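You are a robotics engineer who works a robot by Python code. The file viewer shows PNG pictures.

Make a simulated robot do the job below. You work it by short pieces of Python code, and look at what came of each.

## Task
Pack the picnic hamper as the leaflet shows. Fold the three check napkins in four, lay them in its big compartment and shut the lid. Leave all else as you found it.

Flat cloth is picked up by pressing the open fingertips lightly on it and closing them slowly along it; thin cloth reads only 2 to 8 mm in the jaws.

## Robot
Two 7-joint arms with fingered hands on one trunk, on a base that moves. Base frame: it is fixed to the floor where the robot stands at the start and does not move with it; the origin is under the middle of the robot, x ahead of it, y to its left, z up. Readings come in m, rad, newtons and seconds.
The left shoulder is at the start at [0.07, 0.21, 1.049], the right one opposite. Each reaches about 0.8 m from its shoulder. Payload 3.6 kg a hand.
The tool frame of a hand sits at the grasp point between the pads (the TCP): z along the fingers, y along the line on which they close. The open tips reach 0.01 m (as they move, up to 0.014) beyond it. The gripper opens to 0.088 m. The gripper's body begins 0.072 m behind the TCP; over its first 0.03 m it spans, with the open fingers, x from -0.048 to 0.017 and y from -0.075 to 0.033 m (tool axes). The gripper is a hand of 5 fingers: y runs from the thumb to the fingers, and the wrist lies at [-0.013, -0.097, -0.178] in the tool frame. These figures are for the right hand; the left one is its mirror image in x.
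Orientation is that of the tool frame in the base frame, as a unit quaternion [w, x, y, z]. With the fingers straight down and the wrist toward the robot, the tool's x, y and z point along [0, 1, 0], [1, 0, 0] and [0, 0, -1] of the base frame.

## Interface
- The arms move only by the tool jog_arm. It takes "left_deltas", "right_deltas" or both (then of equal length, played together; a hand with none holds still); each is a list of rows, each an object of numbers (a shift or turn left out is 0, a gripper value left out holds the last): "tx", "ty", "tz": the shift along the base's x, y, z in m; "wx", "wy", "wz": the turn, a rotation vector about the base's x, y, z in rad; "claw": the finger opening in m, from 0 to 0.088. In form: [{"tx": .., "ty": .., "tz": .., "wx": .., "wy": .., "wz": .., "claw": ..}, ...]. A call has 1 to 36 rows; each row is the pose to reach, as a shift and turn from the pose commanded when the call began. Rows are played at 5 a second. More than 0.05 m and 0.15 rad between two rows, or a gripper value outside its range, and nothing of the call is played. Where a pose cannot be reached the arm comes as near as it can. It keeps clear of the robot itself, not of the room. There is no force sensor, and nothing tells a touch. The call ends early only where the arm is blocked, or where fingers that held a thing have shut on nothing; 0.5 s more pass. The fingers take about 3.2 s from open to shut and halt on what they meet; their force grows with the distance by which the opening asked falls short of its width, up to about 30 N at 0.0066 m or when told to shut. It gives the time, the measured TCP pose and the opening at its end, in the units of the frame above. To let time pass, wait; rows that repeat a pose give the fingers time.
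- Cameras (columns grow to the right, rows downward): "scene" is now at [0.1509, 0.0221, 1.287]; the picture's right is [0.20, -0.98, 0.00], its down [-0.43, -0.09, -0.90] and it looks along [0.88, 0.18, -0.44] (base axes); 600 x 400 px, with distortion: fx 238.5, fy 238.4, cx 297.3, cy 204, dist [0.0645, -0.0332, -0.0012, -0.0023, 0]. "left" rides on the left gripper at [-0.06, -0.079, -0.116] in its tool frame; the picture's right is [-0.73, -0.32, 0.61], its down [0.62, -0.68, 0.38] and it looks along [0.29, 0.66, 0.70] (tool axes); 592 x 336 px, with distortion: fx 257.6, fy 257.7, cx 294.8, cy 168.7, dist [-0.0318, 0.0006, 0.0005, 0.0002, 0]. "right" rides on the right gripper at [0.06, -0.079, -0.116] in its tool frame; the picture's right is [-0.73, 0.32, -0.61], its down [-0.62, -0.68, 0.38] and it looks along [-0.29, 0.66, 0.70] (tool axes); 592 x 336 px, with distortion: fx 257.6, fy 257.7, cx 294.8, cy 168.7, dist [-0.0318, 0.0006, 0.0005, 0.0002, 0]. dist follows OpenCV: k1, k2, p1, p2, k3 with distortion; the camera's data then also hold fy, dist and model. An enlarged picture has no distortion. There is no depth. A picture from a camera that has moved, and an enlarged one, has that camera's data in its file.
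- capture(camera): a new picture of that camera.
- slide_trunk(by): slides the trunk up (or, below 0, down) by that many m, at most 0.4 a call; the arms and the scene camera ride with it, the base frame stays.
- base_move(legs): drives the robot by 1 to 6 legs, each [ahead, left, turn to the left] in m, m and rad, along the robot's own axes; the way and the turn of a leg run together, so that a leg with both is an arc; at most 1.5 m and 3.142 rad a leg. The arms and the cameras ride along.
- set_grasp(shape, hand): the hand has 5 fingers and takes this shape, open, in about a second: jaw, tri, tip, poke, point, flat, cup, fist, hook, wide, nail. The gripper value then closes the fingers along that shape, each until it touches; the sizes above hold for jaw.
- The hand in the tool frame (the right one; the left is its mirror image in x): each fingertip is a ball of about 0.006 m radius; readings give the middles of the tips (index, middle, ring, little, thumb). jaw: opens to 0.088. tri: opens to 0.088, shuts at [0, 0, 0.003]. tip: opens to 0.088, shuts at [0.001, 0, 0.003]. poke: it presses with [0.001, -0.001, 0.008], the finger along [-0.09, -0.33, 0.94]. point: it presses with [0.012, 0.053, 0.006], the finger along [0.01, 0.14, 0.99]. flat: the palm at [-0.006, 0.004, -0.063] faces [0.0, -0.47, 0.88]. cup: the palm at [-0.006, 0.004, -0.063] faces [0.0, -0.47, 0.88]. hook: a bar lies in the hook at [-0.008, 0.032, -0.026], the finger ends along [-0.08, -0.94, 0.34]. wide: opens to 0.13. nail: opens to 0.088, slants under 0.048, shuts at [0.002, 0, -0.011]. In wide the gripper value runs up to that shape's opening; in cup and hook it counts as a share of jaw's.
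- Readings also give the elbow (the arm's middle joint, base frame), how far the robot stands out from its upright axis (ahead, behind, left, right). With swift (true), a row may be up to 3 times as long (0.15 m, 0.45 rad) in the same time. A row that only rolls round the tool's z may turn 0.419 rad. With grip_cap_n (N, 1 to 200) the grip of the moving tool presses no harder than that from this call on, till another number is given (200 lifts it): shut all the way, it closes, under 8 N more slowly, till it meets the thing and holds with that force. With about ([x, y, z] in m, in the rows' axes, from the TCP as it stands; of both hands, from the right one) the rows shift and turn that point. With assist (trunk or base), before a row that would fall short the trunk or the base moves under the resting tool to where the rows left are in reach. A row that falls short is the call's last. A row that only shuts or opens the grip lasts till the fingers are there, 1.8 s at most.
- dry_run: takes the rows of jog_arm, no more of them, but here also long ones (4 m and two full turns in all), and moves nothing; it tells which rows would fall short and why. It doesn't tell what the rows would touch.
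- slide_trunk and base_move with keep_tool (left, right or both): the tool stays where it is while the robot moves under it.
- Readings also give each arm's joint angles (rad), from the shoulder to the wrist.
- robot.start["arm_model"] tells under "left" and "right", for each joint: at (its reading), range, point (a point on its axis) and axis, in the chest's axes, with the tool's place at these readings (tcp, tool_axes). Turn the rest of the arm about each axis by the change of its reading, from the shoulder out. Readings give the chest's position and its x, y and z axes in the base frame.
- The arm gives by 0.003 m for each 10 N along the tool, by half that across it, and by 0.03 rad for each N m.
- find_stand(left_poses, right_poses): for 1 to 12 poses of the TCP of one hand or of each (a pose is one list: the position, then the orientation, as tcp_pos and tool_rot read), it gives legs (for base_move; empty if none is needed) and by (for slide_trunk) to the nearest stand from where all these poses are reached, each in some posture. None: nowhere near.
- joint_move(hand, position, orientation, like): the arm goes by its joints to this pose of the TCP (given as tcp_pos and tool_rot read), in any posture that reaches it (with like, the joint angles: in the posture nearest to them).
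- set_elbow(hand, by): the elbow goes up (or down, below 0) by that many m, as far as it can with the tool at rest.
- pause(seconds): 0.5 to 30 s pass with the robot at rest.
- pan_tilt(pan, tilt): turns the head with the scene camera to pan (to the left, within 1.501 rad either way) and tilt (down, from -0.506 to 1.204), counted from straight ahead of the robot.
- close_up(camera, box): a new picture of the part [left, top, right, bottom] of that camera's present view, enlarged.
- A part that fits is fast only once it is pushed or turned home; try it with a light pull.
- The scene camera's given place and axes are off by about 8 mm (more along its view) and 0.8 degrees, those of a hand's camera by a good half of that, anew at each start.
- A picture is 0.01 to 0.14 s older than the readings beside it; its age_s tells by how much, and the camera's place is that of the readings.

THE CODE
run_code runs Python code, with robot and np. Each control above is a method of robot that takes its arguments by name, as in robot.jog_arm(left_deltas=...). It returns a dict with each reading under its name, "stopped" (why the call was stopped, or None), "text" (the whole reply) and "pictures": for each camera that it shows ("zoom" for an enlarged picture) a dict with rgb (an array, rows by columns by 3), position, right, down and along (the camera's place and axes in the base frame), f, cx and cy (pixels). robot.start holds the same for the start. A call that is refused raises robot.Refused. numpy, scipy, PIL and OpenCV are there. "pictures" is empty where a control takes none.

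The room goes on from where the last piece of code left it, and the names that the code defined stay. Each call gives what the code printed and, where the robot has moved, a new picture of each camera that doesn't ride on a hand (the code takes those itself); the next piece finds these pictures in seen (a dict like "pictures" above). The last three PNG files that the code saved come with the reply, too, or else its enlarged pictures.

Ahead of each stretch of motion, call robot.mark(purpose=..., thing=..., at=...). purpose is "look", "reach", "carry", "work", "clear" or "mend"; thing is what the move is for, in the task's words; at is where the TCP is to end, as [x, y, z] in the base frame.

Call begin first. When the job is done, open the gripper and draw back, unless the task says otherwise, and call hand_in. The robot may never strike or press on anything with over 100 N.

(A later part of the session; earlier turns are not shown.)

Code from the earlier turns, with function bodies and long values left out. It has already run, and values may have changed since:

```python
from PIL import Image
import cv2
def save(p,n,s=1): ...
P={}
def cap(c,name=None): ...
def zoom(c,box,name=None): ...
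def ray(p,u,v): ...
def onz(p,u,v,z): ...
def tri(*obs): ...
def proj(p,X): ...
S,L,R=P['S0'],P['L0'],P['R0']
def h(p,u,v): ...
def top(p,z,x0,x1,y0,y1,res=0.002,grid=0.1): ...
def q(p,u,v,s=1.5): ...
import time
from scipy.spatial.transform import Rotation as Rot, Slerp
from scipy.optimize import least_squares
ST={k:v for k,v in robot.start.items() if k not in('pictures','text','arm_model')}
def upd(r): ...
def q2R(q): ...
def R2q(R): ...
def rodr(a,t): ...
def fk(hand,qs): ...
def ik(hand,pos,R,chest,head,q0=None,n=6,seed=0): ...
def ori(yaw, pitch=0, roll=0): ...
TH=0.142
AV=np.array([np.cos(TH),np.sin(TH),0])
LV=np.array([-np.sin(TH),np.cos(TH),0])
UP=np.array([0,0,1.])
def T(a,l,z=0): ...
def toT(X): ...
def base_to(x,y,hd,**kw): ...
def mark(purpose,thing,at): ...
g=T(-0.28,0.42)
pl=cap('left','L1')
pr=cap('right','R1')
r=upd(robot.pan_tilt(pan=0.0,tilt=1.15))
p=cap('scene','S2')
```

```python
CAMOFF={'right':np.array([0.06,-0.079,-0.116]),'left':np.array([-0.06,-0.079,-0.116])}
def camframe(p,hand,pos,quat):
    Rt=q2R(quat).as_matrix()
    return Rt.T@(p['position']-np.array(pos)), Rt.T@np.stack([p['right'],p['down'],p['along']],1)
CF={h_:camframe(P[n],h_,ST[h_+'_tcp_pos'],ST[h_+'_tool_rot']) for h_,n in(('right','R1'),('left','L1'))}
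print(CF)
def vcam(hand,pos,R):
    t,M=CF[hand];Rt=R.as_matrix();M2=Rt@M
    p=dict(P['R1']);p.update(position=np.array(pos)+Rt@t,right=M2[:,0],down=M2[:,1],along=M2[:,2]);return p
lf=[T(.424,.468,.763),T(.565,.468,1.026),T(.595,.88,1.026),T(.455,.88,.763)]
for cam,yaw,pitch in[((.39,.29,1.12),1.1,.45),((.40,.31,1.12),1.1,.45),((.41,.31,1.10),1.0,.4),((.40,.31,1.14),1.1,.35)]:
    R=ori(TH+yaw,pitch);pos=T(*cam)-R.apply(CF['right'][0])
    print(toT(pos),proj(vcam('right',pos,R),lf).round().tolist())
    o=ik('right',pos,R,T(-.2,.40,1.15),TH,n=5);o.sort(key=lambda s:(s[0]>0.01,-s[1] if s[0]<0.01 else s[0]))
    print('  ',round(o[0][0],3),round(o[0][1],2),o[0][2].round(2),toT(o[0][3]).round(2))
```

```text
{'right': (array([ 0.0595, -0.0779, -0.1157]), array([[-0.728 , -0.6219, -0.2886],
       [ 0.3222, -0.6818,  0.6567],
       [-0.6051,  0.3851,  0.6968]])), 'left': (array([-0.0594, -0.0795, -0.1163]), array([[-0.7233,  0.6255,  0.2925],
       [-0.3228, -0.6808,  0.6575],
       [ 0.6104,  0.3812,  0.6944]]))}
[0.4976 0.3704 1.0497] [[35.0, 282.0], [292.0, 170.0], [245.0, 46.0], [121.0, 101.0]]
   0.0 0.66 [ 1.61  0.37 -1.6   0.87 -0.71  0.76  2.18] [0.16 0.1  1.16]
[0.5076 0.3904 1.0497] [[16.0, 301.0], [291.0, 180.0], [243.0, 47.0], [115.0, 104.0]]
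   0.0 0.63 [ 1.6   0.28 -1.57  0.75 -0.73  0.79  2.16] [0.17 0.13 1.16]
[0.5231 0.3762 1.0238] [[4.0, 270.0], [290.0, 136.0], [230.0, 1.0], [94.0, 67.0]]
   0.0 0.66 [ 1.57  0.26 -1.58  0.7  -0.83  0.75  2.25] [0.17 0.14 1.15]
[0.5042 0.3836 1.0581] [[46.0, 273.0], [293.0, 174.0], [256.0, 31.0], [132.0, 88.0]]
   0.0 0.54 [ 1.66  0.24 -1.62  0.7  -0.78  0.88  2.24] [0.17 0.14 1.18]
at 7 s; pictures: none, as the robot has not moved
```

```python
from scipy.interpolate import PchipInterpolator
def cur(hand): return np.array(ST[hand+'_tcp_pos']),q2R(ST[hand+'_tool_rot'])
def plan(p0,R0_,wps,v=0.04,w=0.12,ease=2.0,n=None):
    """wps: list of (pos,R,claw[,v]); returns list of (pos,R,claw)"""
    ps=[p0];Rs=[R0_];cl=[None];vs=[]
    for wp in wps:
        ps.append(np.array(wp[0],float) if wp[0] is not None else ps[-1]);Rs.append(wp[1] if wp[1] is not None else Rs[-1])
        cl.append(wp[2] if len(wp)>2 else None);vs.append(wp[3] if len(wp)>3 else v)
    ps=np.array(ps);rv=[np.zeros(3)]
    for Rk in Rs[1:]:
        x=(Rk*R0_.inv()).as_rotvec();nx=np.linalg.norm(x)
        if nx>1e-6:
            alt=x*(nx-2*np.pi)/nx
            if np.linalg.norm(alt-rv[-1])<np.linalg.norm(x-rv[-1]): x=alt
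        rv.append(x)
    rv=np.array(rv)
    d=np.maximum(np.linalg.norm(np.diff(ps,axis=0),axis=1),1e-4+0.15*np.linalg.norm(np.diff(rv,axis=0),axis=1))
    s=np.r_[0,np.cumsum(d)]
    # work in table axes so that straight vertical / level stretches stay straight
    B=np.stack([AV,LV,UP]);fp=PchipInterpolator(s,ps@B.T);fr=PchipInterpolator(s,rv)
    ss=np.linspace(0,s[-1],1500);pp=fp(ss)@B;rr=fr(ss)
    seg=np.clip(np.searchsorted(s,(ss[1:]+ss[:-1])/2)-1,0,len(vs)-1)
    dt=np.maximum(np.linalg.norm(np.diff(pp,axis=0),axis=1)/np.array(vs)[seg],np.linalg.norm(np.diff(rr,axis=0),axis=1)/w)+1e-7
    t=np.r_[0,np.cumsum(dt)];Tt=t[-1];e=min(ease,Tt)
    N=int(np.ceil(Tt+e)) if n is None else n
    N=max(N,1);tt=np.arange(1,N+1)*(Tt+e)/N
    if e>0: u=np.where(tt<e,tt**2/(2*e),np.where(tt>Tt,Tt-(Tt+e-tt)**2/(2*e),tt-e/2))
    else: u=tt
    u[-1]=Tt;sk=np.interp(u,t,ss);out=[]
    for x in sk:
        k=int(np.clip(np.searchsorted(s,x-1e-9),1,len(s)-1));c=None
        for j in range(1,k+1):
            if cl[j] is not None:c=cl[j]
        out.append((fp(x)@B,Rot.from_rotvec(fr(x))*R0_,c))
    return out
def rows_of(pl,p0,R0_):
    rows=[]
    for p,R,c in pl:
        d=p-p0;w=(R*R0_.inv()).as_rotvec()
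        r=dict(tx=float(d[0]),ty=float(d[1]),tz=float(d[2]),wx=float(w[0]),wy=float(w[1]),wz=float(w[2]))
        if c is not None:r['claw']=float(c)
        rows.append(r)
    return rows
CMD={}
def sync(*hands):
    for h_ in hands or('left','right'): CMD[h_]=cur(h_)
def show(h_):
    p,R=cur(h_);print(h_,'T',toT(p),'err mm',((p-CMD[h_][0])*1000).round(1),'rot',round((R*CMD[h_][1].inv()).magnitude(),3),'gap',ST[h_+'_finger_gap'],'q',ST[h_+'_joint angles'],'elbow',toT(ST[h_+'_elbow']).round(2))
def play(pls,dry=False,quiet=False,**kw):
    n=len(next(iter(pls.values())));k=int(np.ceil(n/36));sz=int(np.ceil(n/k))
    if dry:
        idx=np.unique(np.linspace(0,n-1,min(n,36)).round().astype(int))
        r=robot.dry_run(**{h_+'_deltas':rows_of([pl[i] for i in idx],*CMD[h_]) for h_,pl in pls.items()})
        print('dry',n,'rows:',r['text'][:600]);return r
    for i in range(0,n,sz):
        a={h_+'_deltas':rows_of(pl[i:i+sz],*CMD[h_]) for h_,pl in pls.items()}
        r=upd(robot.jog_arm(**a,**kw))
        for h_,pl in pls.items(): CMD[h_]=pl[i:i+sz][-1][:2]
        if r['stopped']:
            print('STOPPED',r['stopped']);
            for h_ in pls: show(h_)
            sync(*pls);return r
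    if not quiet:
        for h_ in pls: show(h_)
    return r
def go(hand,wps,dry=False,v=0.04,w=0.12,ease=2.0,quiet=False,**kw):
    return play({hand:plan(*CMD[hand],wps,v,w,ease)},dry=dry,quiet=quiet,**kw)
def go2(wl,wr,dry=False,v=0.04,w=0.12,ease=2.0,**kw):
    n=max(len(plan(*CMD['left'],wl,v,w,ease)),len(plan(*CMD['right'],wr,v,w,ease)))
    return play({'left':plan(*CMD['left'],wl,v,w,ease,n),'right':plan(*CMD['right'],wr,v,w,ease,n)},dry=dry,**kw)
g=T(-0.20,0.40)
Rl=ori(TH+1.1,.45);pl_=T(0.4976,0.3704,1.0497)
mark('look','leaflet',pl_)
r=upd(robot.pan_tilt(pan=0.0,tilt=0.8))
r=base_to(g[0],g[1],TH);sync()
wp=[(T(0.37,0.30,1.26),ori(TH+.45,.25)),(T(0.47,0.32,1.11),ori(TH+.95,.42)),(pl_,Rl)]
r=go('right',wp,dry=True)
```

```text
base None [0.4199, 0.218, 0.138] [-0.2044  0.401 ]
dry 14 rows: every row is in reach
right fingertips at the last pose, as now bent (base frame): [[1.128, 0.33, 1.07], [1.142, 0.326, 1.069], [1.155, 0.321, 1.072], [1.164, 0.308, 1.085], [1.104, 0.243, 1.027]]
at 11 s; pictures: scene
```

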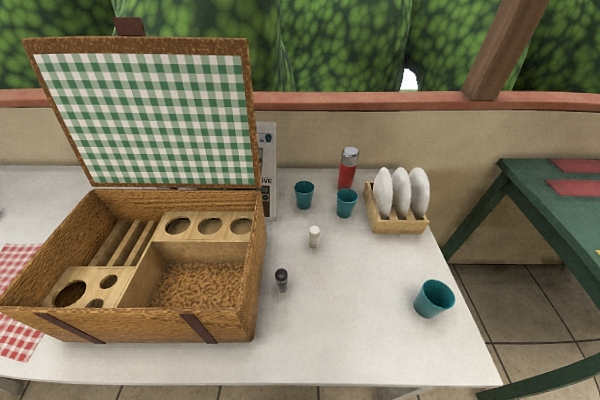

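```python
POSE={}
def cap(c,name=None):
    r=robot.capture(camera=c); p=r['pictures'][c]; p['cam']=c;p['st']=dict(ST)
    if name: P[name]=p
    return p
def zoom(c,box,name=None):
    r=robot.close_up(camera=c,box=[int(b) for b in box]); p=r['pictures']['zoom']; p['cam']=c;p['st']=dict(ST)
    if name: P[name]=p
    return p
cap('scene','S3');cap('left','L3');cap('right','R3')
zoom('scene',[120,190,280,320],'S3a');zoom('scene',[20,200,180,320],'S3b');zoom('scene',[280,135,440,255],'S3c');zoom('scene',[250,215,470,330],'S3d')
zoom('left',[340,80,592,240],'L3a');zoom('right',[0,120,220,300],'R3a')
r=go('right',wp)
p=cap('right','R4');save(p,'a.png',2)
```

```text
right T [0.4968 0.3689 1.0505] err mm [-0.6 -1.6  0.8] rot 0.005 gap 0.0877 q [1.588, 0.384, -1.529, 0.892, 2.344, -0.773, -0.922] elbow [0.16 0.1  1.16]
at 15 s; pictures: scene, a.png
```

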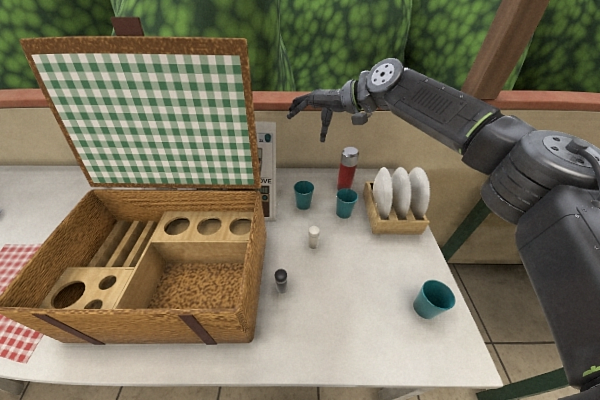

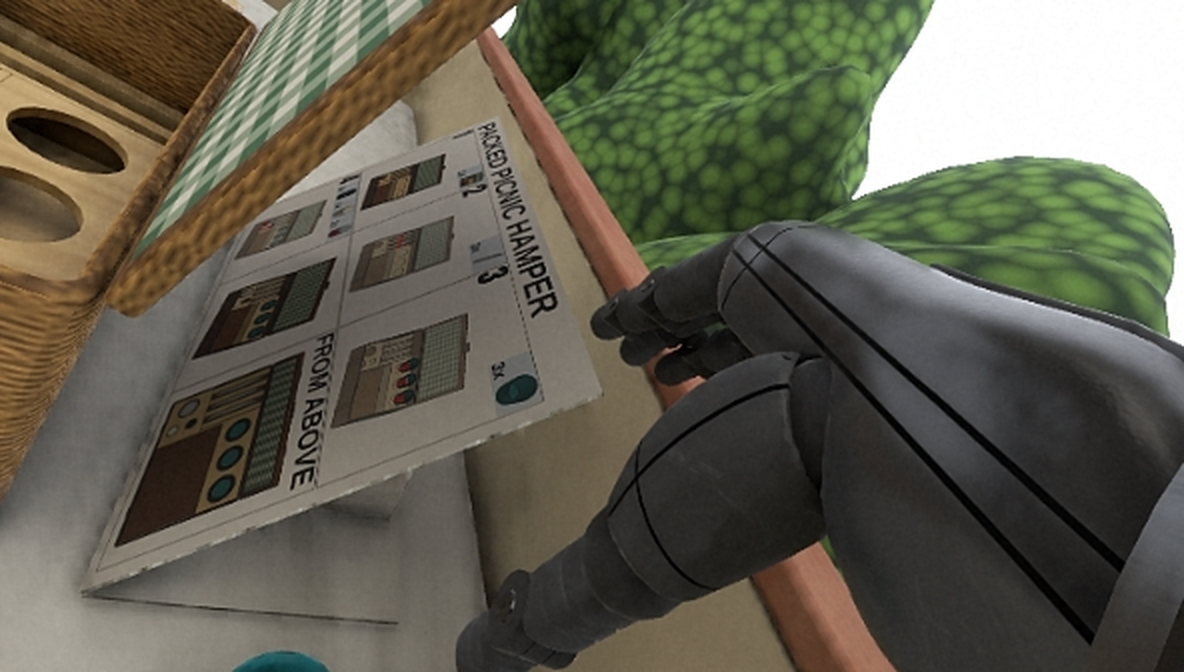

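```python
R4=P['R4']
BR=np.array([1.0331,0.3729,0.7631]);upl=np.array([1.0981,0.387,0.8855])-BR
def onplane(p,u,v,X0,n):
    o,r=ray(p,u,v);return o+r*((X0-o)@n)/(r@n)
# plane from the top edge: take both top corners at one height
o,r=ray(*h(R4,602,396));best=None
TR=tri(h(R4,602,396),q(P['Zl'],453,75));print(TR);TR=TR[0]
BR=tri(h(R4,83,594),q(P['Zl'],424,537))[0];print(BR)
TL=onz(*h(R4,499,117),TR[2]);print(TL,np.linalg.norm(TL-TR),np.linalg.norm(TR-BR))
ex=(TR-TL);ey=(BR-TR)
def rect(ps,u0,u1,v0,v1,res):
    W=np.linalg.norm(ex);H=np.linalg.norm(ey)
    us=np.arange(u0,u1,res/W);vs=np.arange(v0,v1,res/H);U,V=np.meshgrid(us,vs)
    X=TL+U.reshape(-1,1)*ex+V.reshape(-1,1)*ey;out=None
    for p in ps:
        uv=proj(p,X).astype(np.float32);im=cv2.remap(p['rgb'],uv[:,0].reshape(U.shape),uv[:,1].reshape(U.shape),cv2.INTER_CUBIC)
        ok=((uv[:,0]>1)&(uv[:,0]<p['rgb'].shape[1]-2)&(uv[:,1]>1)&(uv[:,1]<p['rgb'].shape[0]-2)).reshape(U.shape)
        if out is None: out=im
        else: out[ok]=im[ok]
    return np.clip(out*1.5,0,255).astype(np.uint8)
zs=[R4]
for b in [[40,160,190,280],[150,140,300,230],[80,110,180,185],[160,90,260,150],[165,55,265,110],[105,80,205,135]]:
    zs.append(zoom('right',b))
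Image.fromarray(rect(zs,-.02,1.02,-.02,1.02,0.0003)).save('a.png')
save(zs[-1],'b.png',2);save(zs[1],'c.png',2)
```

```text
(array([1.2118, 0.3946, 1.0094]), [0.0076, 0.0076])
[1.0442 0.3709 0.754 ]
[1.1761 0.8327 1.0094] 0.43957008365859807 0.30639942885064264
at 15 s; pictures: a.png, b.png, c.png
```

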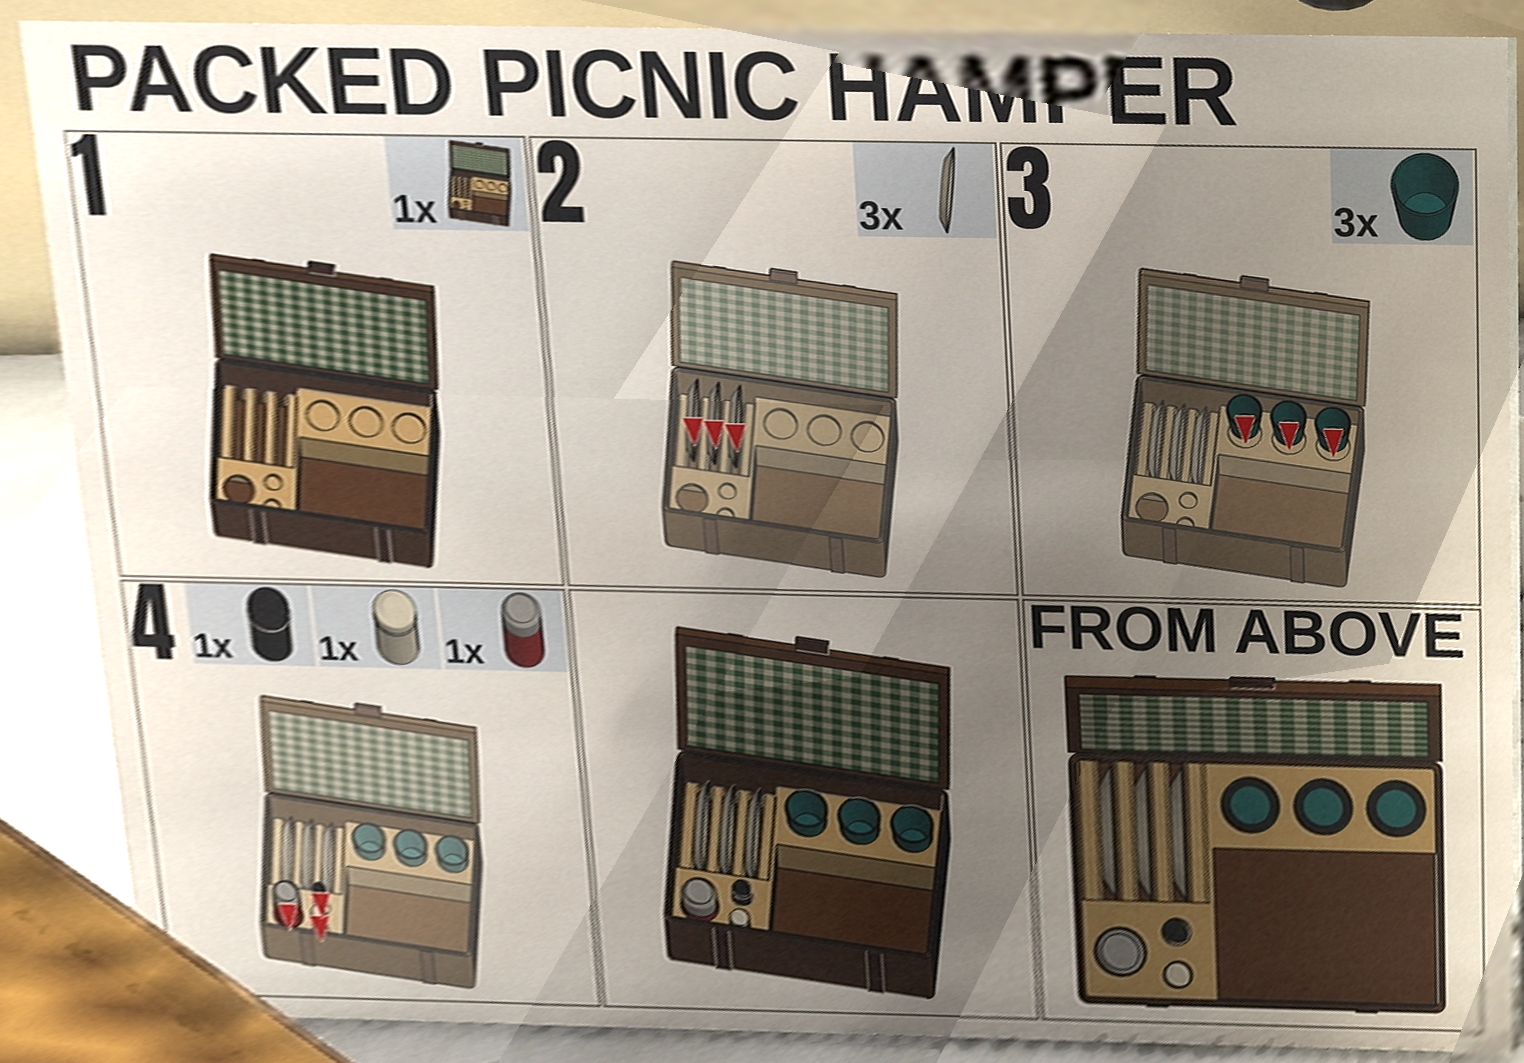

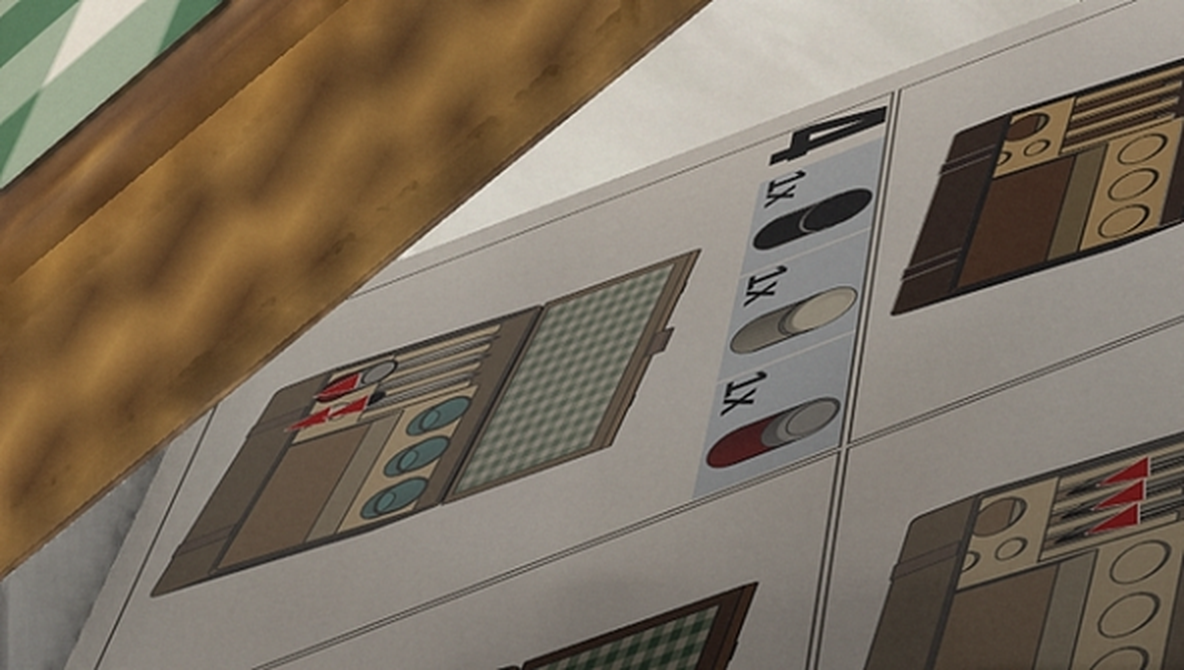

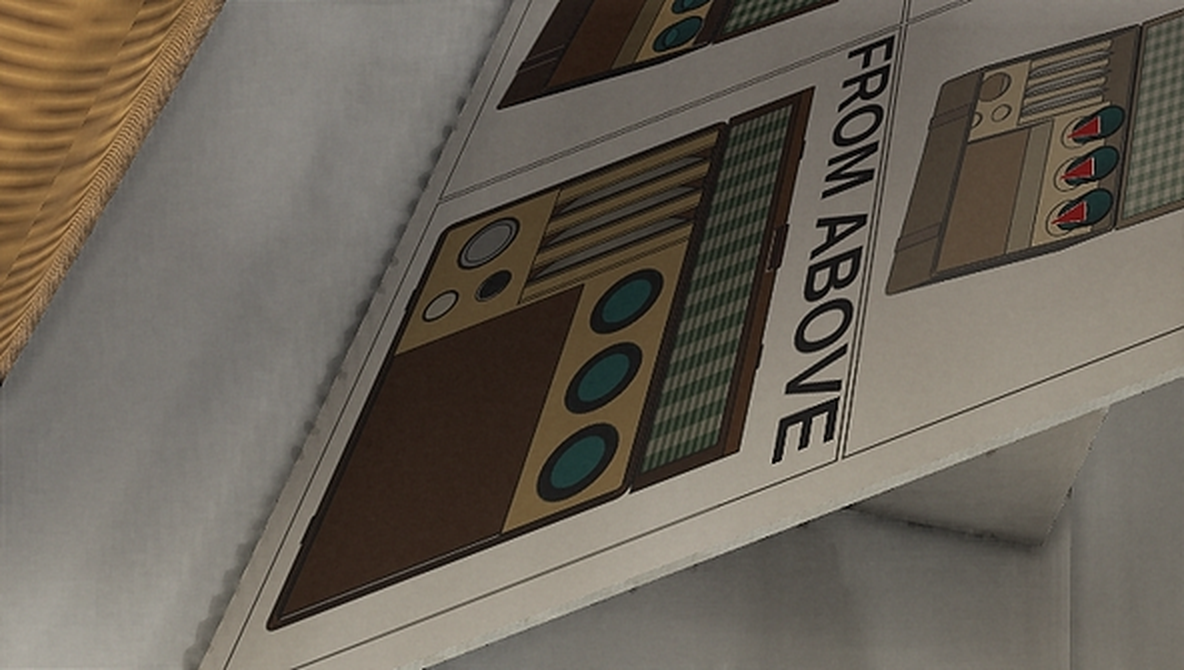

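```python
z=zoom('right',[85,170,160,225]);Image.fromarray(rect([z],.66,1.0,.6,1.0,0.00015)).save('a.png')
save(P['S3a'],'b.png',2);save(P['S3b'],'c.png',2)
```

```text
at 15 s; pictures: a.png, b.png, c.png
```

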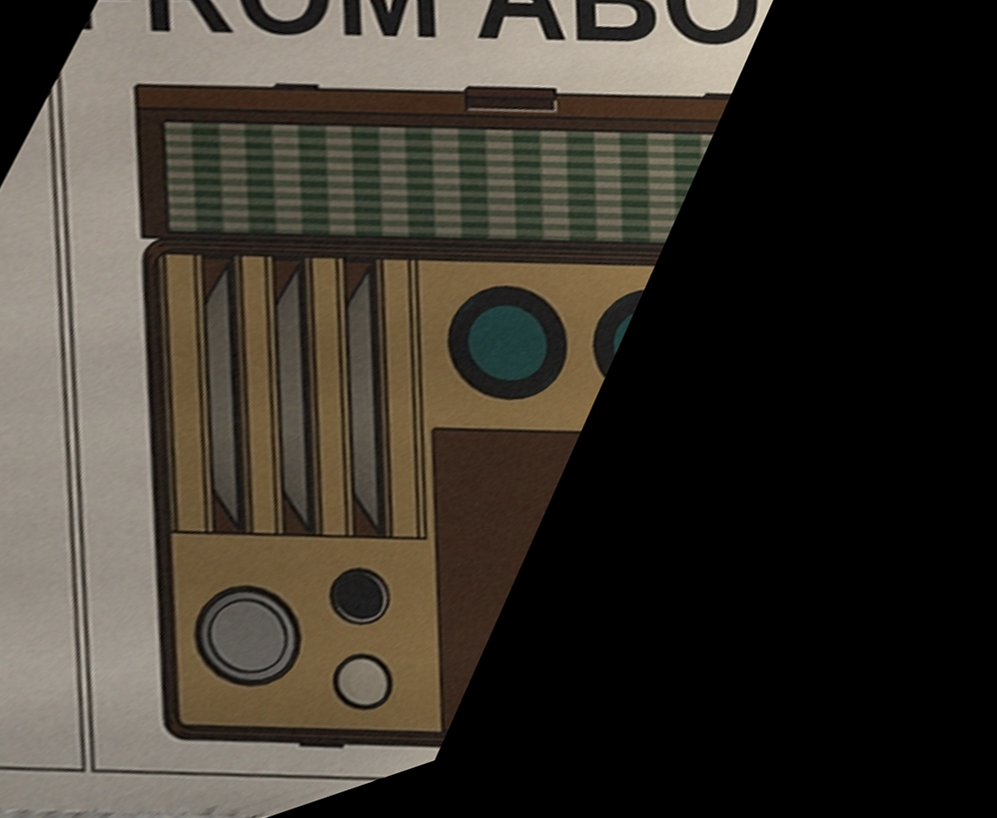

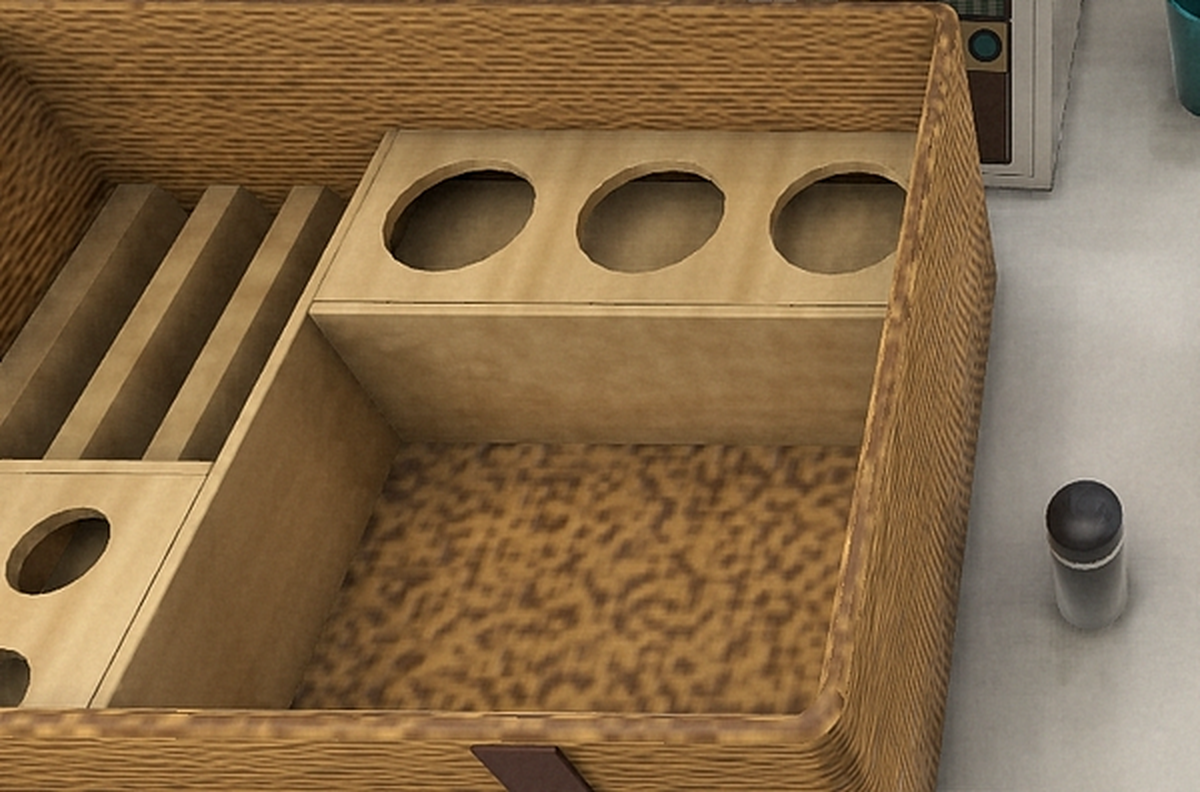

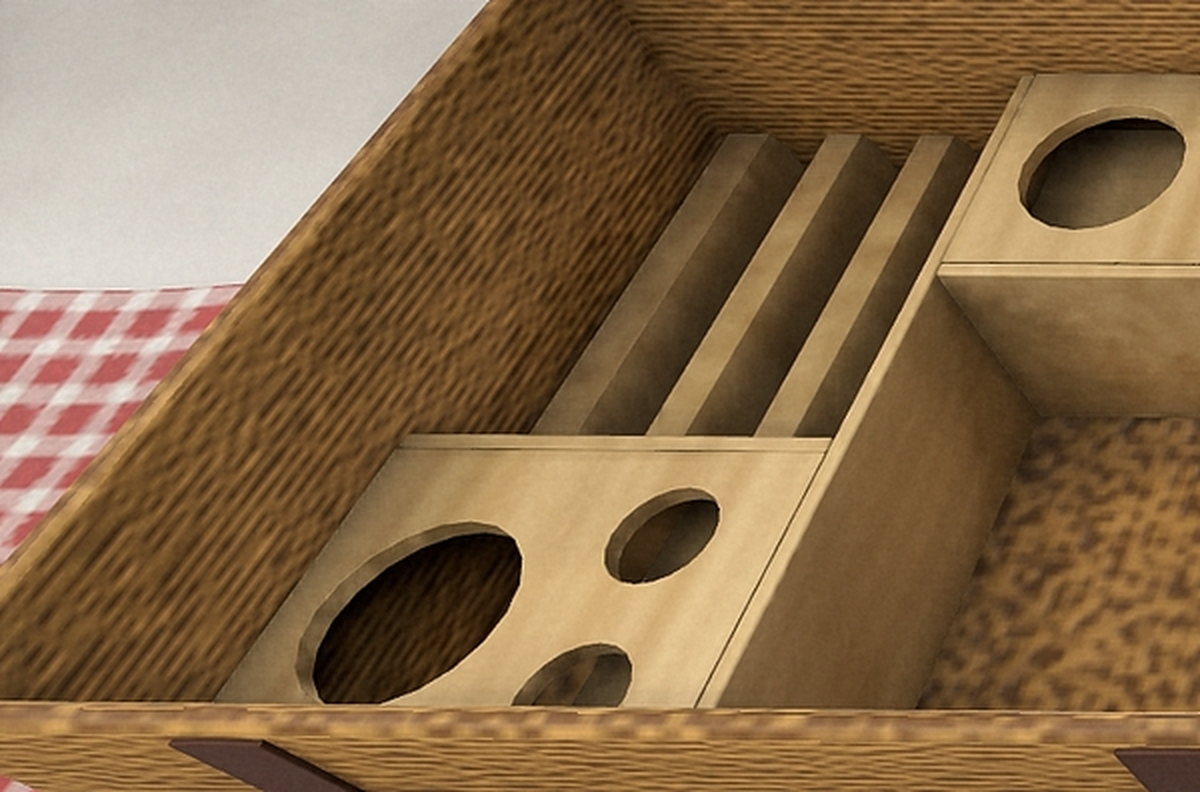

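```python
save(P['S3c'],'a.png',2);save(P['L3a'],'b.png',2);save(P['R3a'],'c.png',2)
```

```text
at 15 s; pictures: a.png, b.png, c.png
```

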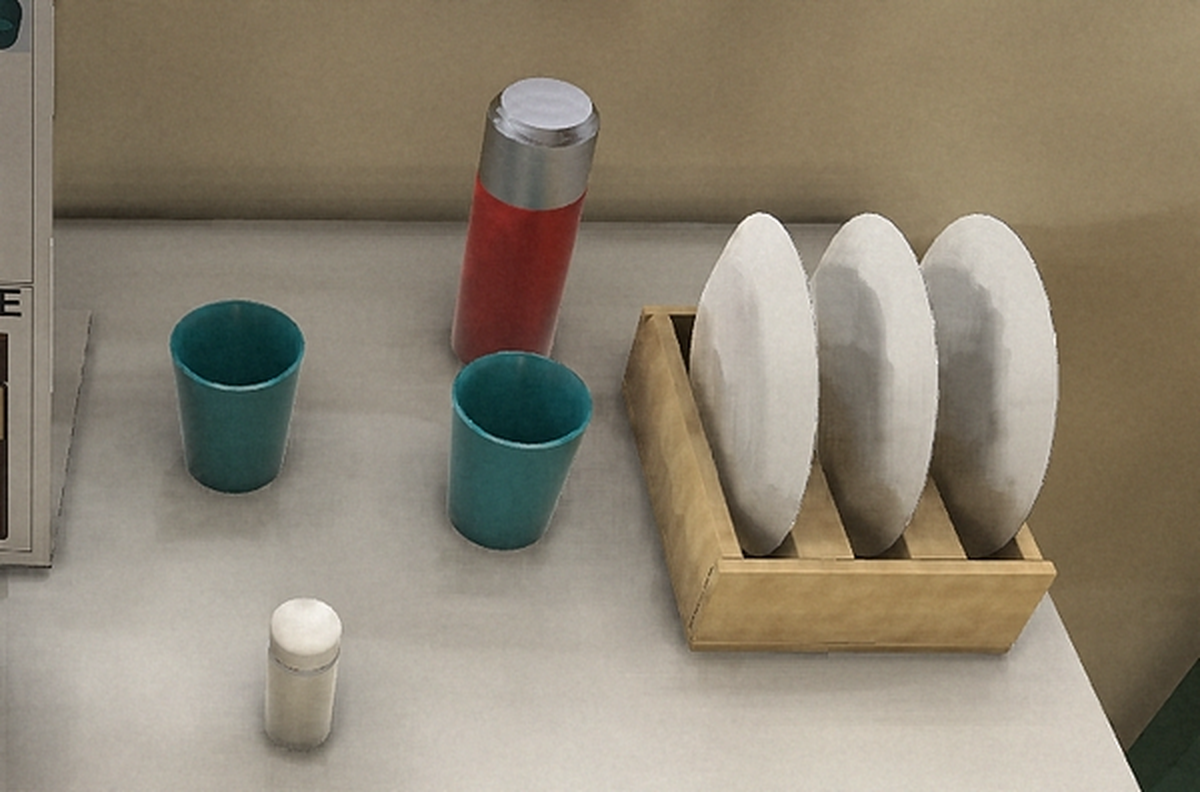

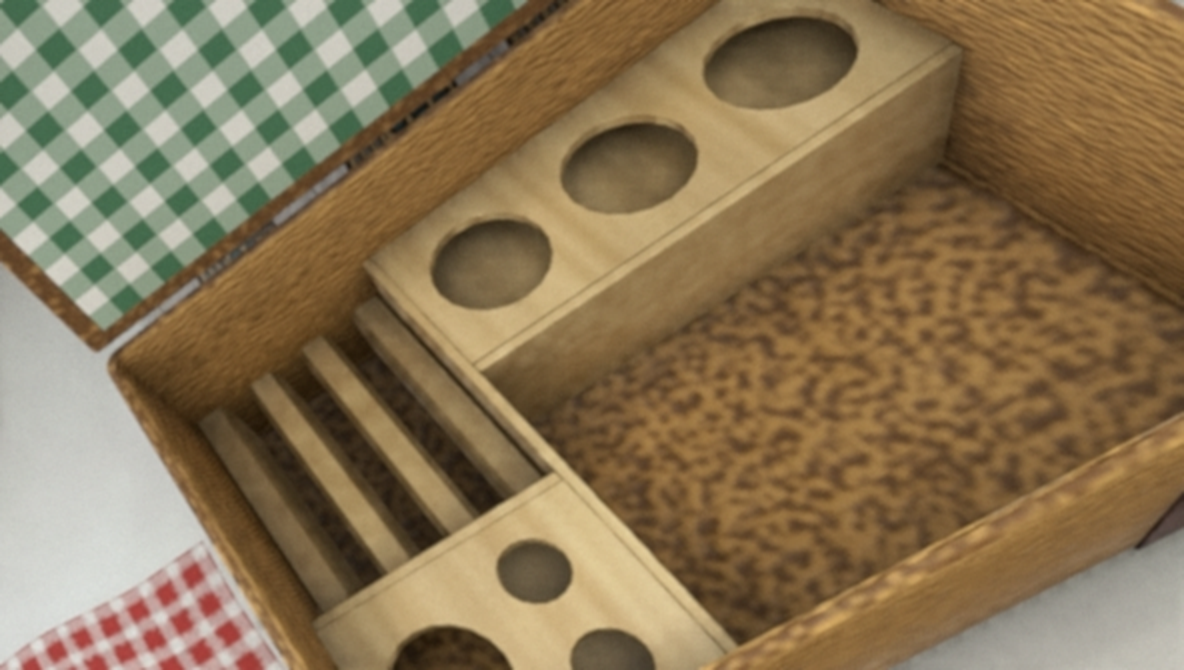

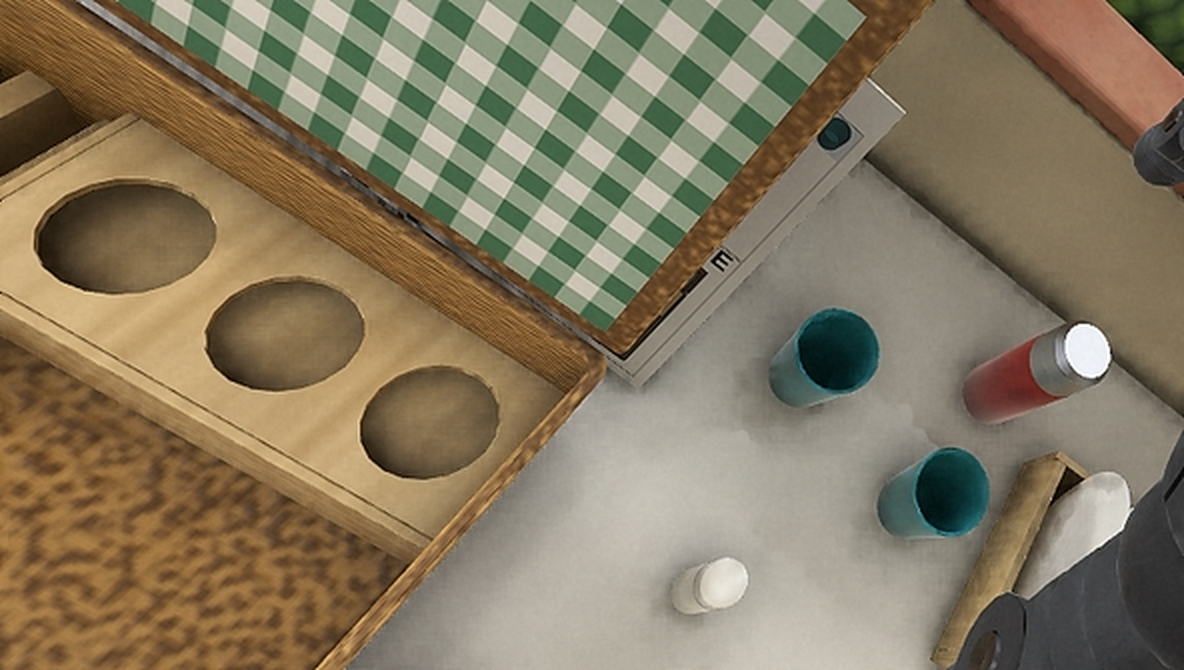

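```python
for z,par in dict(Zl='S0',Zr='R0',Zh1='S1',Zi1='S1',S3a='S3',S3b='S3',S3c='S3',S3d='S3',L3a='L3',R3a='R3').items():
    P[z]['M']=np.stack([P[par]['right'],P[par]['down'],P[par]['along']],1)
for n,p in P.items():
    if 'M' not in p: p['M']=np.stack([p['right'],p['down'],p['along']],1)
    if 'cam' not in p: p['cam']={'S':'scene','L':'left','R':'right'}.get(n[0],'scene')
P['Zr']['cam']='right'
CAL={c:np.zeros(6) for c in('scene','left','right')}
def cal(p,x=None):
    x=CAL[p['cam']] if x is None else x
    M=p['M'];D=M@Rot.from_rotvec(x[3:]).as_matrix()@M.T
    o=dict(p);o.update(position=np.array(p['position'])+M@x[:3],right=D@p['right'],down=D@p['down'],along=D@p['along']);return o
def cap(c,name=None):
    p=robot.capture(camera=c)['pictures'][c]; p['cam']=c;p['st']=dict(ST);p['M']=np.stack([p['right'],p['down'],p['along']],1)
    if name: P[name]=p
    return cal(p)
def zoom(c,box,name=None):
    M=cap(c)['M']
    p=robot.close_up(camera=c,box=[int(b) for b in box])['pictures']['zoom']; p['cam']=c;p['st']=dict(ST);p['M']=M
    if name: P[name]=p
    return cal(p)
def tips(hand,st=None):
    st=st or ST;return np.array(st[hand+'_tcp_pos'])+q2R(st[hand+'_tool_rot']).apply(st[hand+'_fingertips'])
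def draw(p,pts,s=2,r=None,col=(255,0,0),im=None):
    if im is None: im=np.array(Image.fromarray(p['rgb']).resize((int(p['rgb'].shape[1]*s),int(p['rgb'].shape[0]*s)),Image.LANCZOS))
    for X in np.atleast_2d(pts):
        u,v=(proj(p,X)[0]+.5)*s-.5
        if abs(u)>5000 or abs(v)>5000: continue
        if r: cv2.circle(im,(int(u),int(v)),int(r*p['f']*s/((X-p['position'])@p['along'])),col,1)
        cv2.drawMarker(im,(int(round(u)),int(round(v))),col,cv2.MARKER_CROSS,7,1)
    return im
def polyl(p,pts,im,s=2,col=(255,0,0),closed=True):
    uv=(proj(p,pts)+.5)*s-.5
    cv2.polylines(im,[np.round(np.clip(uv,-5000,5000)*8).astype(np.int32)],closed,col,1,cv2.LINE_AA,3);return im
def circ(c,r,n=(0,0,1),k=60):
    n=np.array(n,float);n/=np.linalg.norm(n);a=np.cross(n,[1,0,0] if abs(n[0])<.9 else[0,1,0]);a/=np.linalg.norm(a);b=np.cross(n,a)
    t=np.linspace(0,2*np.pi,k,endpoint=False)[:,None];return np.array(c)+r*(np.cos(t)*a+np.sin(t)*b)
def out(im,n): Image.fromarray(im).save(n)
z=zoom('scene',[270,80,370,150],'S4h');out(draw(z,tips('right'),r=.006),'a.png')
z=zoom('right',[215,130,400,336],'R4h');out(draw(z,tips('right'),r=.006),'b.png')
z=zoom('left',[200,130,380,336],'L4h');out(draw(z,tips('left'),r=.006),'c.png')
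```

```text
at 15 s; pictures: a.png, b.png, c.png
```

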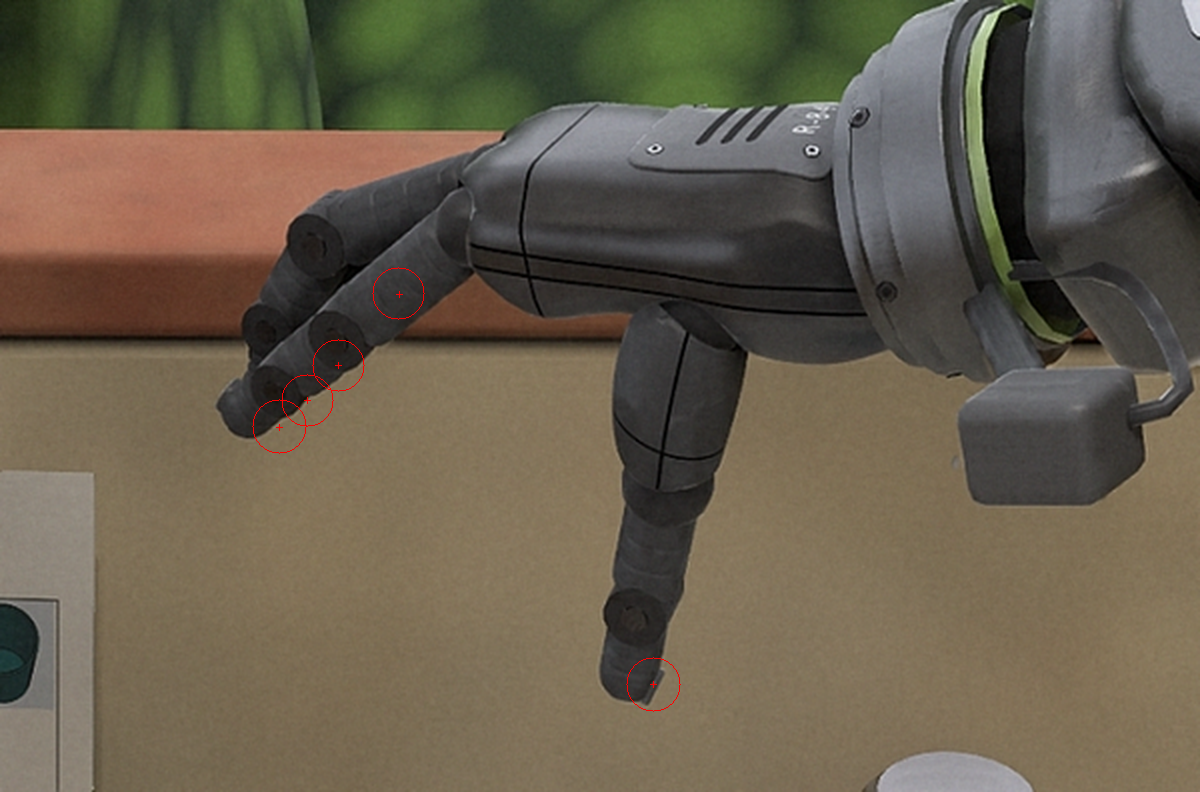

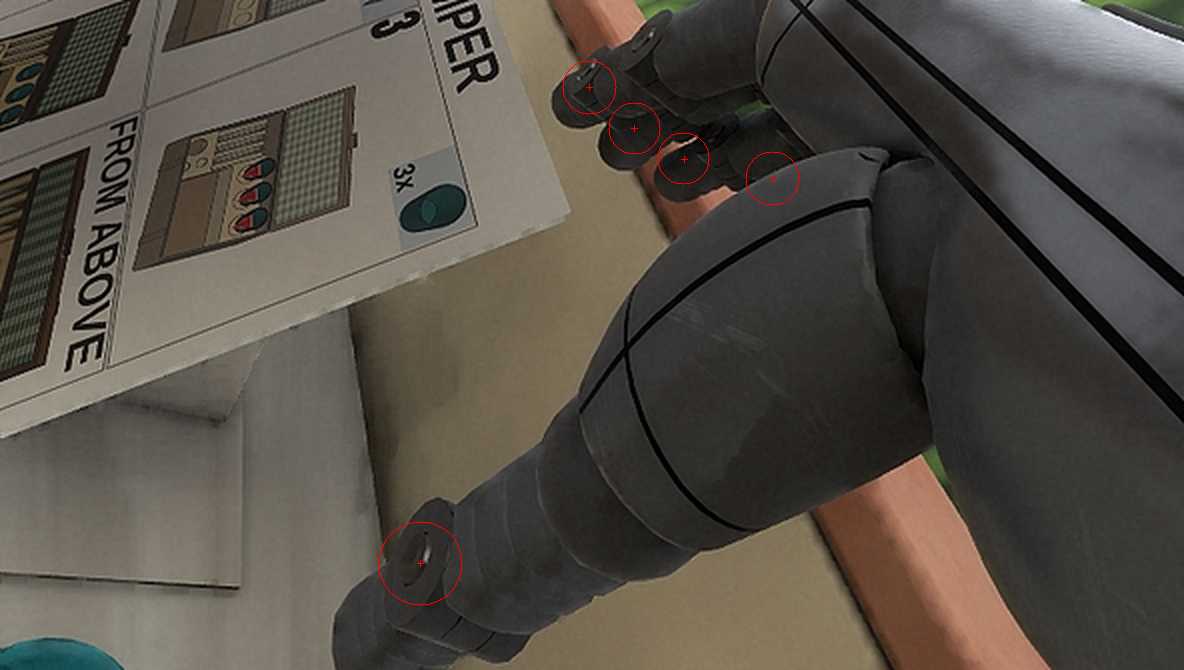

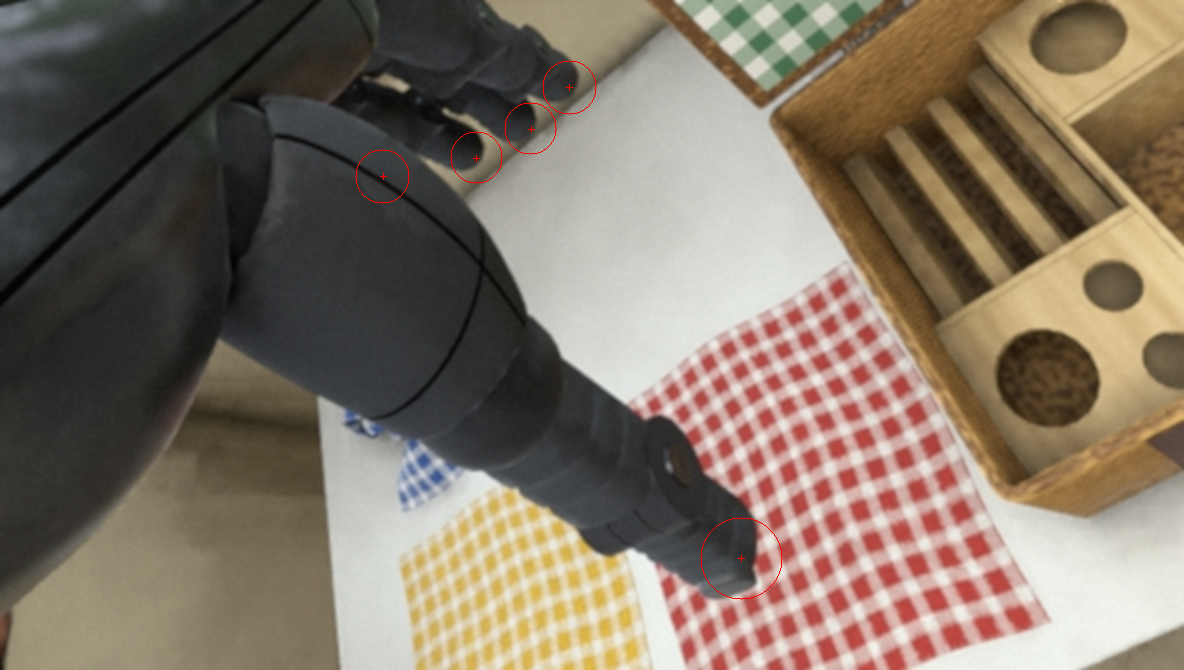

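```python
OBS=[]
def add(n,s,sig=1.5,dy=0,**pts):
    for k,(u,v) in pts.items(): OBS.append((n,k,(u+.5)/s-.5,(v-dy+.5)/s-.5,sig/s))
FIX={}
for i,k in enumerate(['i','m','r','l','t']):
    FIX['R4'+k]=tips('right')[i];FIX['L4'+k]=tips('left')[i]
add('S4h',2,4,R4i=(243,411),R4t=(627,676))
add('R4h',2,4,R4i=(578,102),R4m=(625,145),R4r=(680,176));add('R4h',2,8,R4t=(373,630))
add('L4h',2,5,L4i=(553,77),L4m=(510,120),L4r=(457,146));add('L4h',2,8,L4t=(717,560))
add('S3a',2,2,h1=(460,216),h2=(650,217),h3=(843,218),dbl=(388,130),tj=(309,316),sb=(58,552),lb=(1052,188),ic=(985,45))
add('S3a',2,5,pep=(1085,508))
add('S3b',2,2,h1=(1102,167),tj=(937,277),sb=(662,536),fh=(409,615),s1r=(767,134),s1l=(725,134),s2l=(826,135),s2r=(862,135),s3l=(918,136),s3r=(954,137),wj=(832,438),we=(413,434))
add('L3a',2,2.5,h1=(491,264),h2=(629,167),h3=(780,62),tj=(481,371),sb=(534,571),s1l=(201,425),s1r=(221,410),s2l=(251,385),s2r=(272,372),s3l=(302,349),s3r=(323,336),wj=(553,473),we=(315,622),dbl=(366,263))
add('R3a',2,2,h1=(125,236),h2=(285,334),h3=(429,422),dbl=(131,113),lb=(637,387),lt=(906,112),c2=(838,349),c3=(952,491),fl=(1088,350),rbl=(1058,452),rfl=(932,660))
add('R3a',2,4,salt=(726,580))
add('S3c',2,2,c2=(237,345),c3=(522,398),fl=(546,103),lb=(51,567),fb=(91,312),rbl=(643,308),rfl=(718,561),rfr=(1056,562));add('S3c',2,5,salt=(306,622))
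add('Zi1',2,2,c2=(194,353),c3=(489,425),fl=(538,122),rbl=(623,346),rfl=(690,600),rfr=(1055,629));add('Zi1',2,5,salt=(253,624))
add('Zh1',2,2,h1=(699,257),h2=(870,271),h3=(1044,284),tj=(570,331),sb=(360,503),s1r=(425,219),s2l=(472,224),s2r=(497,226),s3l=(545,230),s3r=(573,232),wj=(488,444),we=(163,414))
add('Zl',1.5,2,lb=(424,537),fb=(491,412),ic=(378,413),lt=(453,75),c2=(575,380),c3=(776,409),fl=(806,224),h2=(97,456))
add('Zr',1.5,2,lb=(260,438),fb=(517,255),ic=(280,192),c2=(632,370))
add('R4',2,1.5,lb=(83,594),lt=(602,396),fb=(397,623),ic=(222,488))
add('R4h',2,2,lt=(570,212),fb=(241,587))
add('L4h',2,2.5,h1=(1078,37),sb=(1113,285),fh=(1048,377),s1l=(845,165),s1r=(863,153),s2l=(885,136),s2r=(903,126),s3l=(926,106),s3r=(944,96),wj=(1127,207),we=(938,325),tj=(1071,124))
add('L1',2,2,h1=(855,232),h2=(915,185),h3=(981,138),sb=(870,365),fh=(833,418),salt=(1130,31))
add('R1',2,1.5,672,h1=(138,998),h2=(209,1048),h3=(276,1096),c2=(465,1073),c3=(521,1147),fl=(593,1075),salt=(413,1185),pep=(280,1252),lt=(506,946))
add('R0',2,1.5,tc=(497,501),c1=(499,353),c2=(424,87),c3=(487,156),fl=(543,95),pep=(269,169),salt=(387,157),rfl=(487,243),rfr=(574,273))
add('L0',2,2,c2=(653,54),pep=(728,139),salt=(718,67),h1=(552,229),h2=(587,192),h3=(622,152))
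add('S0',2,1.5,tc=(794,596),c1=(709,478),pep=(507,461),salt=(563,425))
add('S1',2,1.5,tc=(1031,735),c1=(917,555),pep=(616,494))
add('S2',2,1.5,tc=(945,464),c1=(868,325),pep=(579,294),salt=(643,215),c2=(623,125),c3=(715,144),fl=(733,27),h1=(367,197),h2=(432,199),sb=(260,293))
GRP=dict(Zl='S0',Zr='R0',Zh1='S1',Zi1='S1',S3a='S3',S3b='S3',S3c='S3',S3d='S3',S4h='S3',L3a='L3',R3a='R3',R4h='R4',L4h='L3')
PT={}
def ba(verbose=True):
    names=sorted({o[1] for o in OBS if o[1] not in FIX});grps=sorted({GRP.get(o[0],o[0]) for o in OBS})
    X0=[PT[k] if k in PT else tri(*[(cal(P[o[0]]),o[2],o[3]) for o in OBS if o[1]==k])[0] for k in names]
    cams=['scene','left','right'];pics=sorted({o[0] for o in OBS})
    by={n:[o for o in OBS if o[0]==n] for n in pics}
    def f(x):
        c={k:x[6*i:6*i+6] for i,k in enumerate(cams)};g={k:x[18+6*i:24+6*i] for i,k in enumerate(grps)}
        X=dict(zip(names,x[18+6*len(grps):].reshape(-1,3)));X.update(FIX);res=[]
        for n in pics:
            p=cal(P[n],c[P[n]['cam']]+g[GRP.get(n,n)]);ob=by[n]
            res.append(((proj(p,[X[o[1]] for o in ob])-np.array([o[2:4] for o in ob]))/np.array([[o[4]] for o in ob])).ravel())
        res+= [c['scene']/np.r_[[.006]*3,[.01]*3],c['left']/np.r_[[.004]*3,[.007]*3],c['right']/np.r_[[.004]*3,[.007]*3]]
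        res+=[g[k]/np.r_[[.0008]*3,[.0012]*3] for k in grps]
        return np.concatenate(res)
    x0=np.r_[np.concatenate([CAL[c] for c in cams]),np.zeros(6*len(grps)),np.ravel(X0)]
    s=least_squares(f,x0,loss='soft_l1',f_scale=1.5,x_scale=0.002,max_nfev=40)
    for i,c in enumerate(cams): CAL[c]=s.x[6*i:6*i+6].copy()
    PT.update(zip(names,s.x[18+6*len(grps):].reshape(-1,3)))
    ob=[o for n in pics for o in by[n]];e=np.linalg.norm(s.fun[:2*len(ob)].reshape(-1,2),axis=1)
    print('rms',np.sqrt((e**2).mean()),[(o[0],o[1],round(v,1)) for o,v in zip(ob,e) if v>2.5])
    for c in cams: print(c,CAL[c])
    for i,k in enumerate(grps):
        if verbose: print(k,s.x[18+6*i:24+6*i])
t0=time.time();ba();print(time.time()-t0)
for k,v in PT.items(): print(k,v,toT(v))
```

```text
rms 1.8988366004778203 [('R0', 'rfl', np.float64(16.6)), ('R3a', 'rfl', np.float64(15.1))]
scene [-0.     -0.0035  0.0097 -0.0049  0.007   0.0141]
left [ 0.0035  0.0012  0.0002 -0.0041 -0.0002 -0.0044]
right [ 0.0029 -0.0033  0.0088  0.0006  0.0045 -0.0015]
L0 [-0.0004  0.0001  0.0002 -0.0003 -0.0008 -0.0003]
L1 [ 0.0003  0.     -0.0002  0.      0.0005  0.0001]
L3 [ 0.0002 -0.0001  0.      0.0002  0.0003  0.0001]
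R0 [ 0.0003 -0.0001 -0.      0.0005  0.0002  0.0002]
R1 [ 0.0003  0.      0.0001  0.      0.0007 -0.0002]
R3 [-0.0001  0.      0.0002 -0.0001 -0.0002  0.0002]
R4 [-0.0004 -0.      0.     -0.0004 -0.0005 -0.0003]
S0 [ 0.      0.0001  0.0001 -0.0006  0.0001 -0.0001]
S1 [-0.0001 -0.0003  0.0005  0.0004  0.0002 -0.0004]
S2 [ 0.0001 -0.     -0.0001  0.0002  0.0001  0.0003]
S3 [ 0.      0.0001 -0.0003 -0.0001 -0.0004  0.0003]
2.2306599617004395
c1 [ 0.8251 -0.0335  0.8376] [0.1611 0.0947 0.8376]
c2 [1.1376 0.2902 0.8323] [0.5163 0.3709 0.8323]
c3 [1.1163 0.1534 0.8318] [0.4758 0.2384 0.8318]
dbl [0.9608 0.6483 0.8637] [0.3919 0.7504 0.8637]
fb [1.2428 0.3839 0.7525] [0.6337 0.4488 0.7525]
fh [0.7229 0.7258 0.8647] [0.1674 0.8607 0.8647]
fl [1.2404 0.151  0.913 ] [0.5983 0.2185 0.913 ]
h1 [0.9189 0.5954 0.8625] [0.343  0.704  0.8625]
h2 [0.9284 0.5145 0.8618] [0.341  0.6225 0.8618]
h3 [0.9377 0.4332 0.8621] [0.3386 0.5407 0.8621]
ic [1.0853 0.408  0.8234] [0.4812 0.4949 0.8234]
lb [1.052  0.3716 0.7537] [0.443  0.4635 0.7537]
lt [1.199  0.3805 1.0165] [0.5898 0.4516 1.0165]
pep [0.8338 0.3132 0.8283] [0.2188 0.4366 0.8283]
rbl [1.2136 0.0861 0.8121] [0.5626 0.1581 0.8121]
rfl [1.0324 0.0698 0.823 ] [0.381  0.1676 0.823 ]
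rfr [ 1.0443 -0.0715  0.829 ] [0.3728 0.026  0.829 ]
s1l [0.9414 0.7873 0.8285] [0.3924 0.8907 0.8285]
s1r [0.9442 0.7707 0.8275] [0.3929 0.8739 0.8275]
s2l [0.9487 0.7475 0.8252] [0.394  0.8503 0.8252]
s2r [0.9491 0.7315 0.8266] [0.3922 0.8344 0.8266]
s3l [0.9531 0.7083 0.8251] [0.3928 0.8109 0.8251]
s3r [0.9542 0.6928 0.8253] [0.3917 0.7954 0.8253]
salt [0.9746 0.2449 0.8283] [0.3485 0.3491 0.8283]
sb [0.7573 0.6658 0.8632] [0.1929 0.7965 0.8632]
tc [ 0.6958 -0.1584  0.7449] [ 0.0154 -0.0107  0.7449]
tj [0.8635 0.6321 0.8619] [0.2933 0.7481 0.8619]
we [0.7796 0.7717 0.8651] [0.23   0.8982 0.8651]
wj [0.7978 0.6332 0.861 ] [0.2284 0.7585 0.861 ]
at 15 s; pictures: none, as the robot has not moved
```

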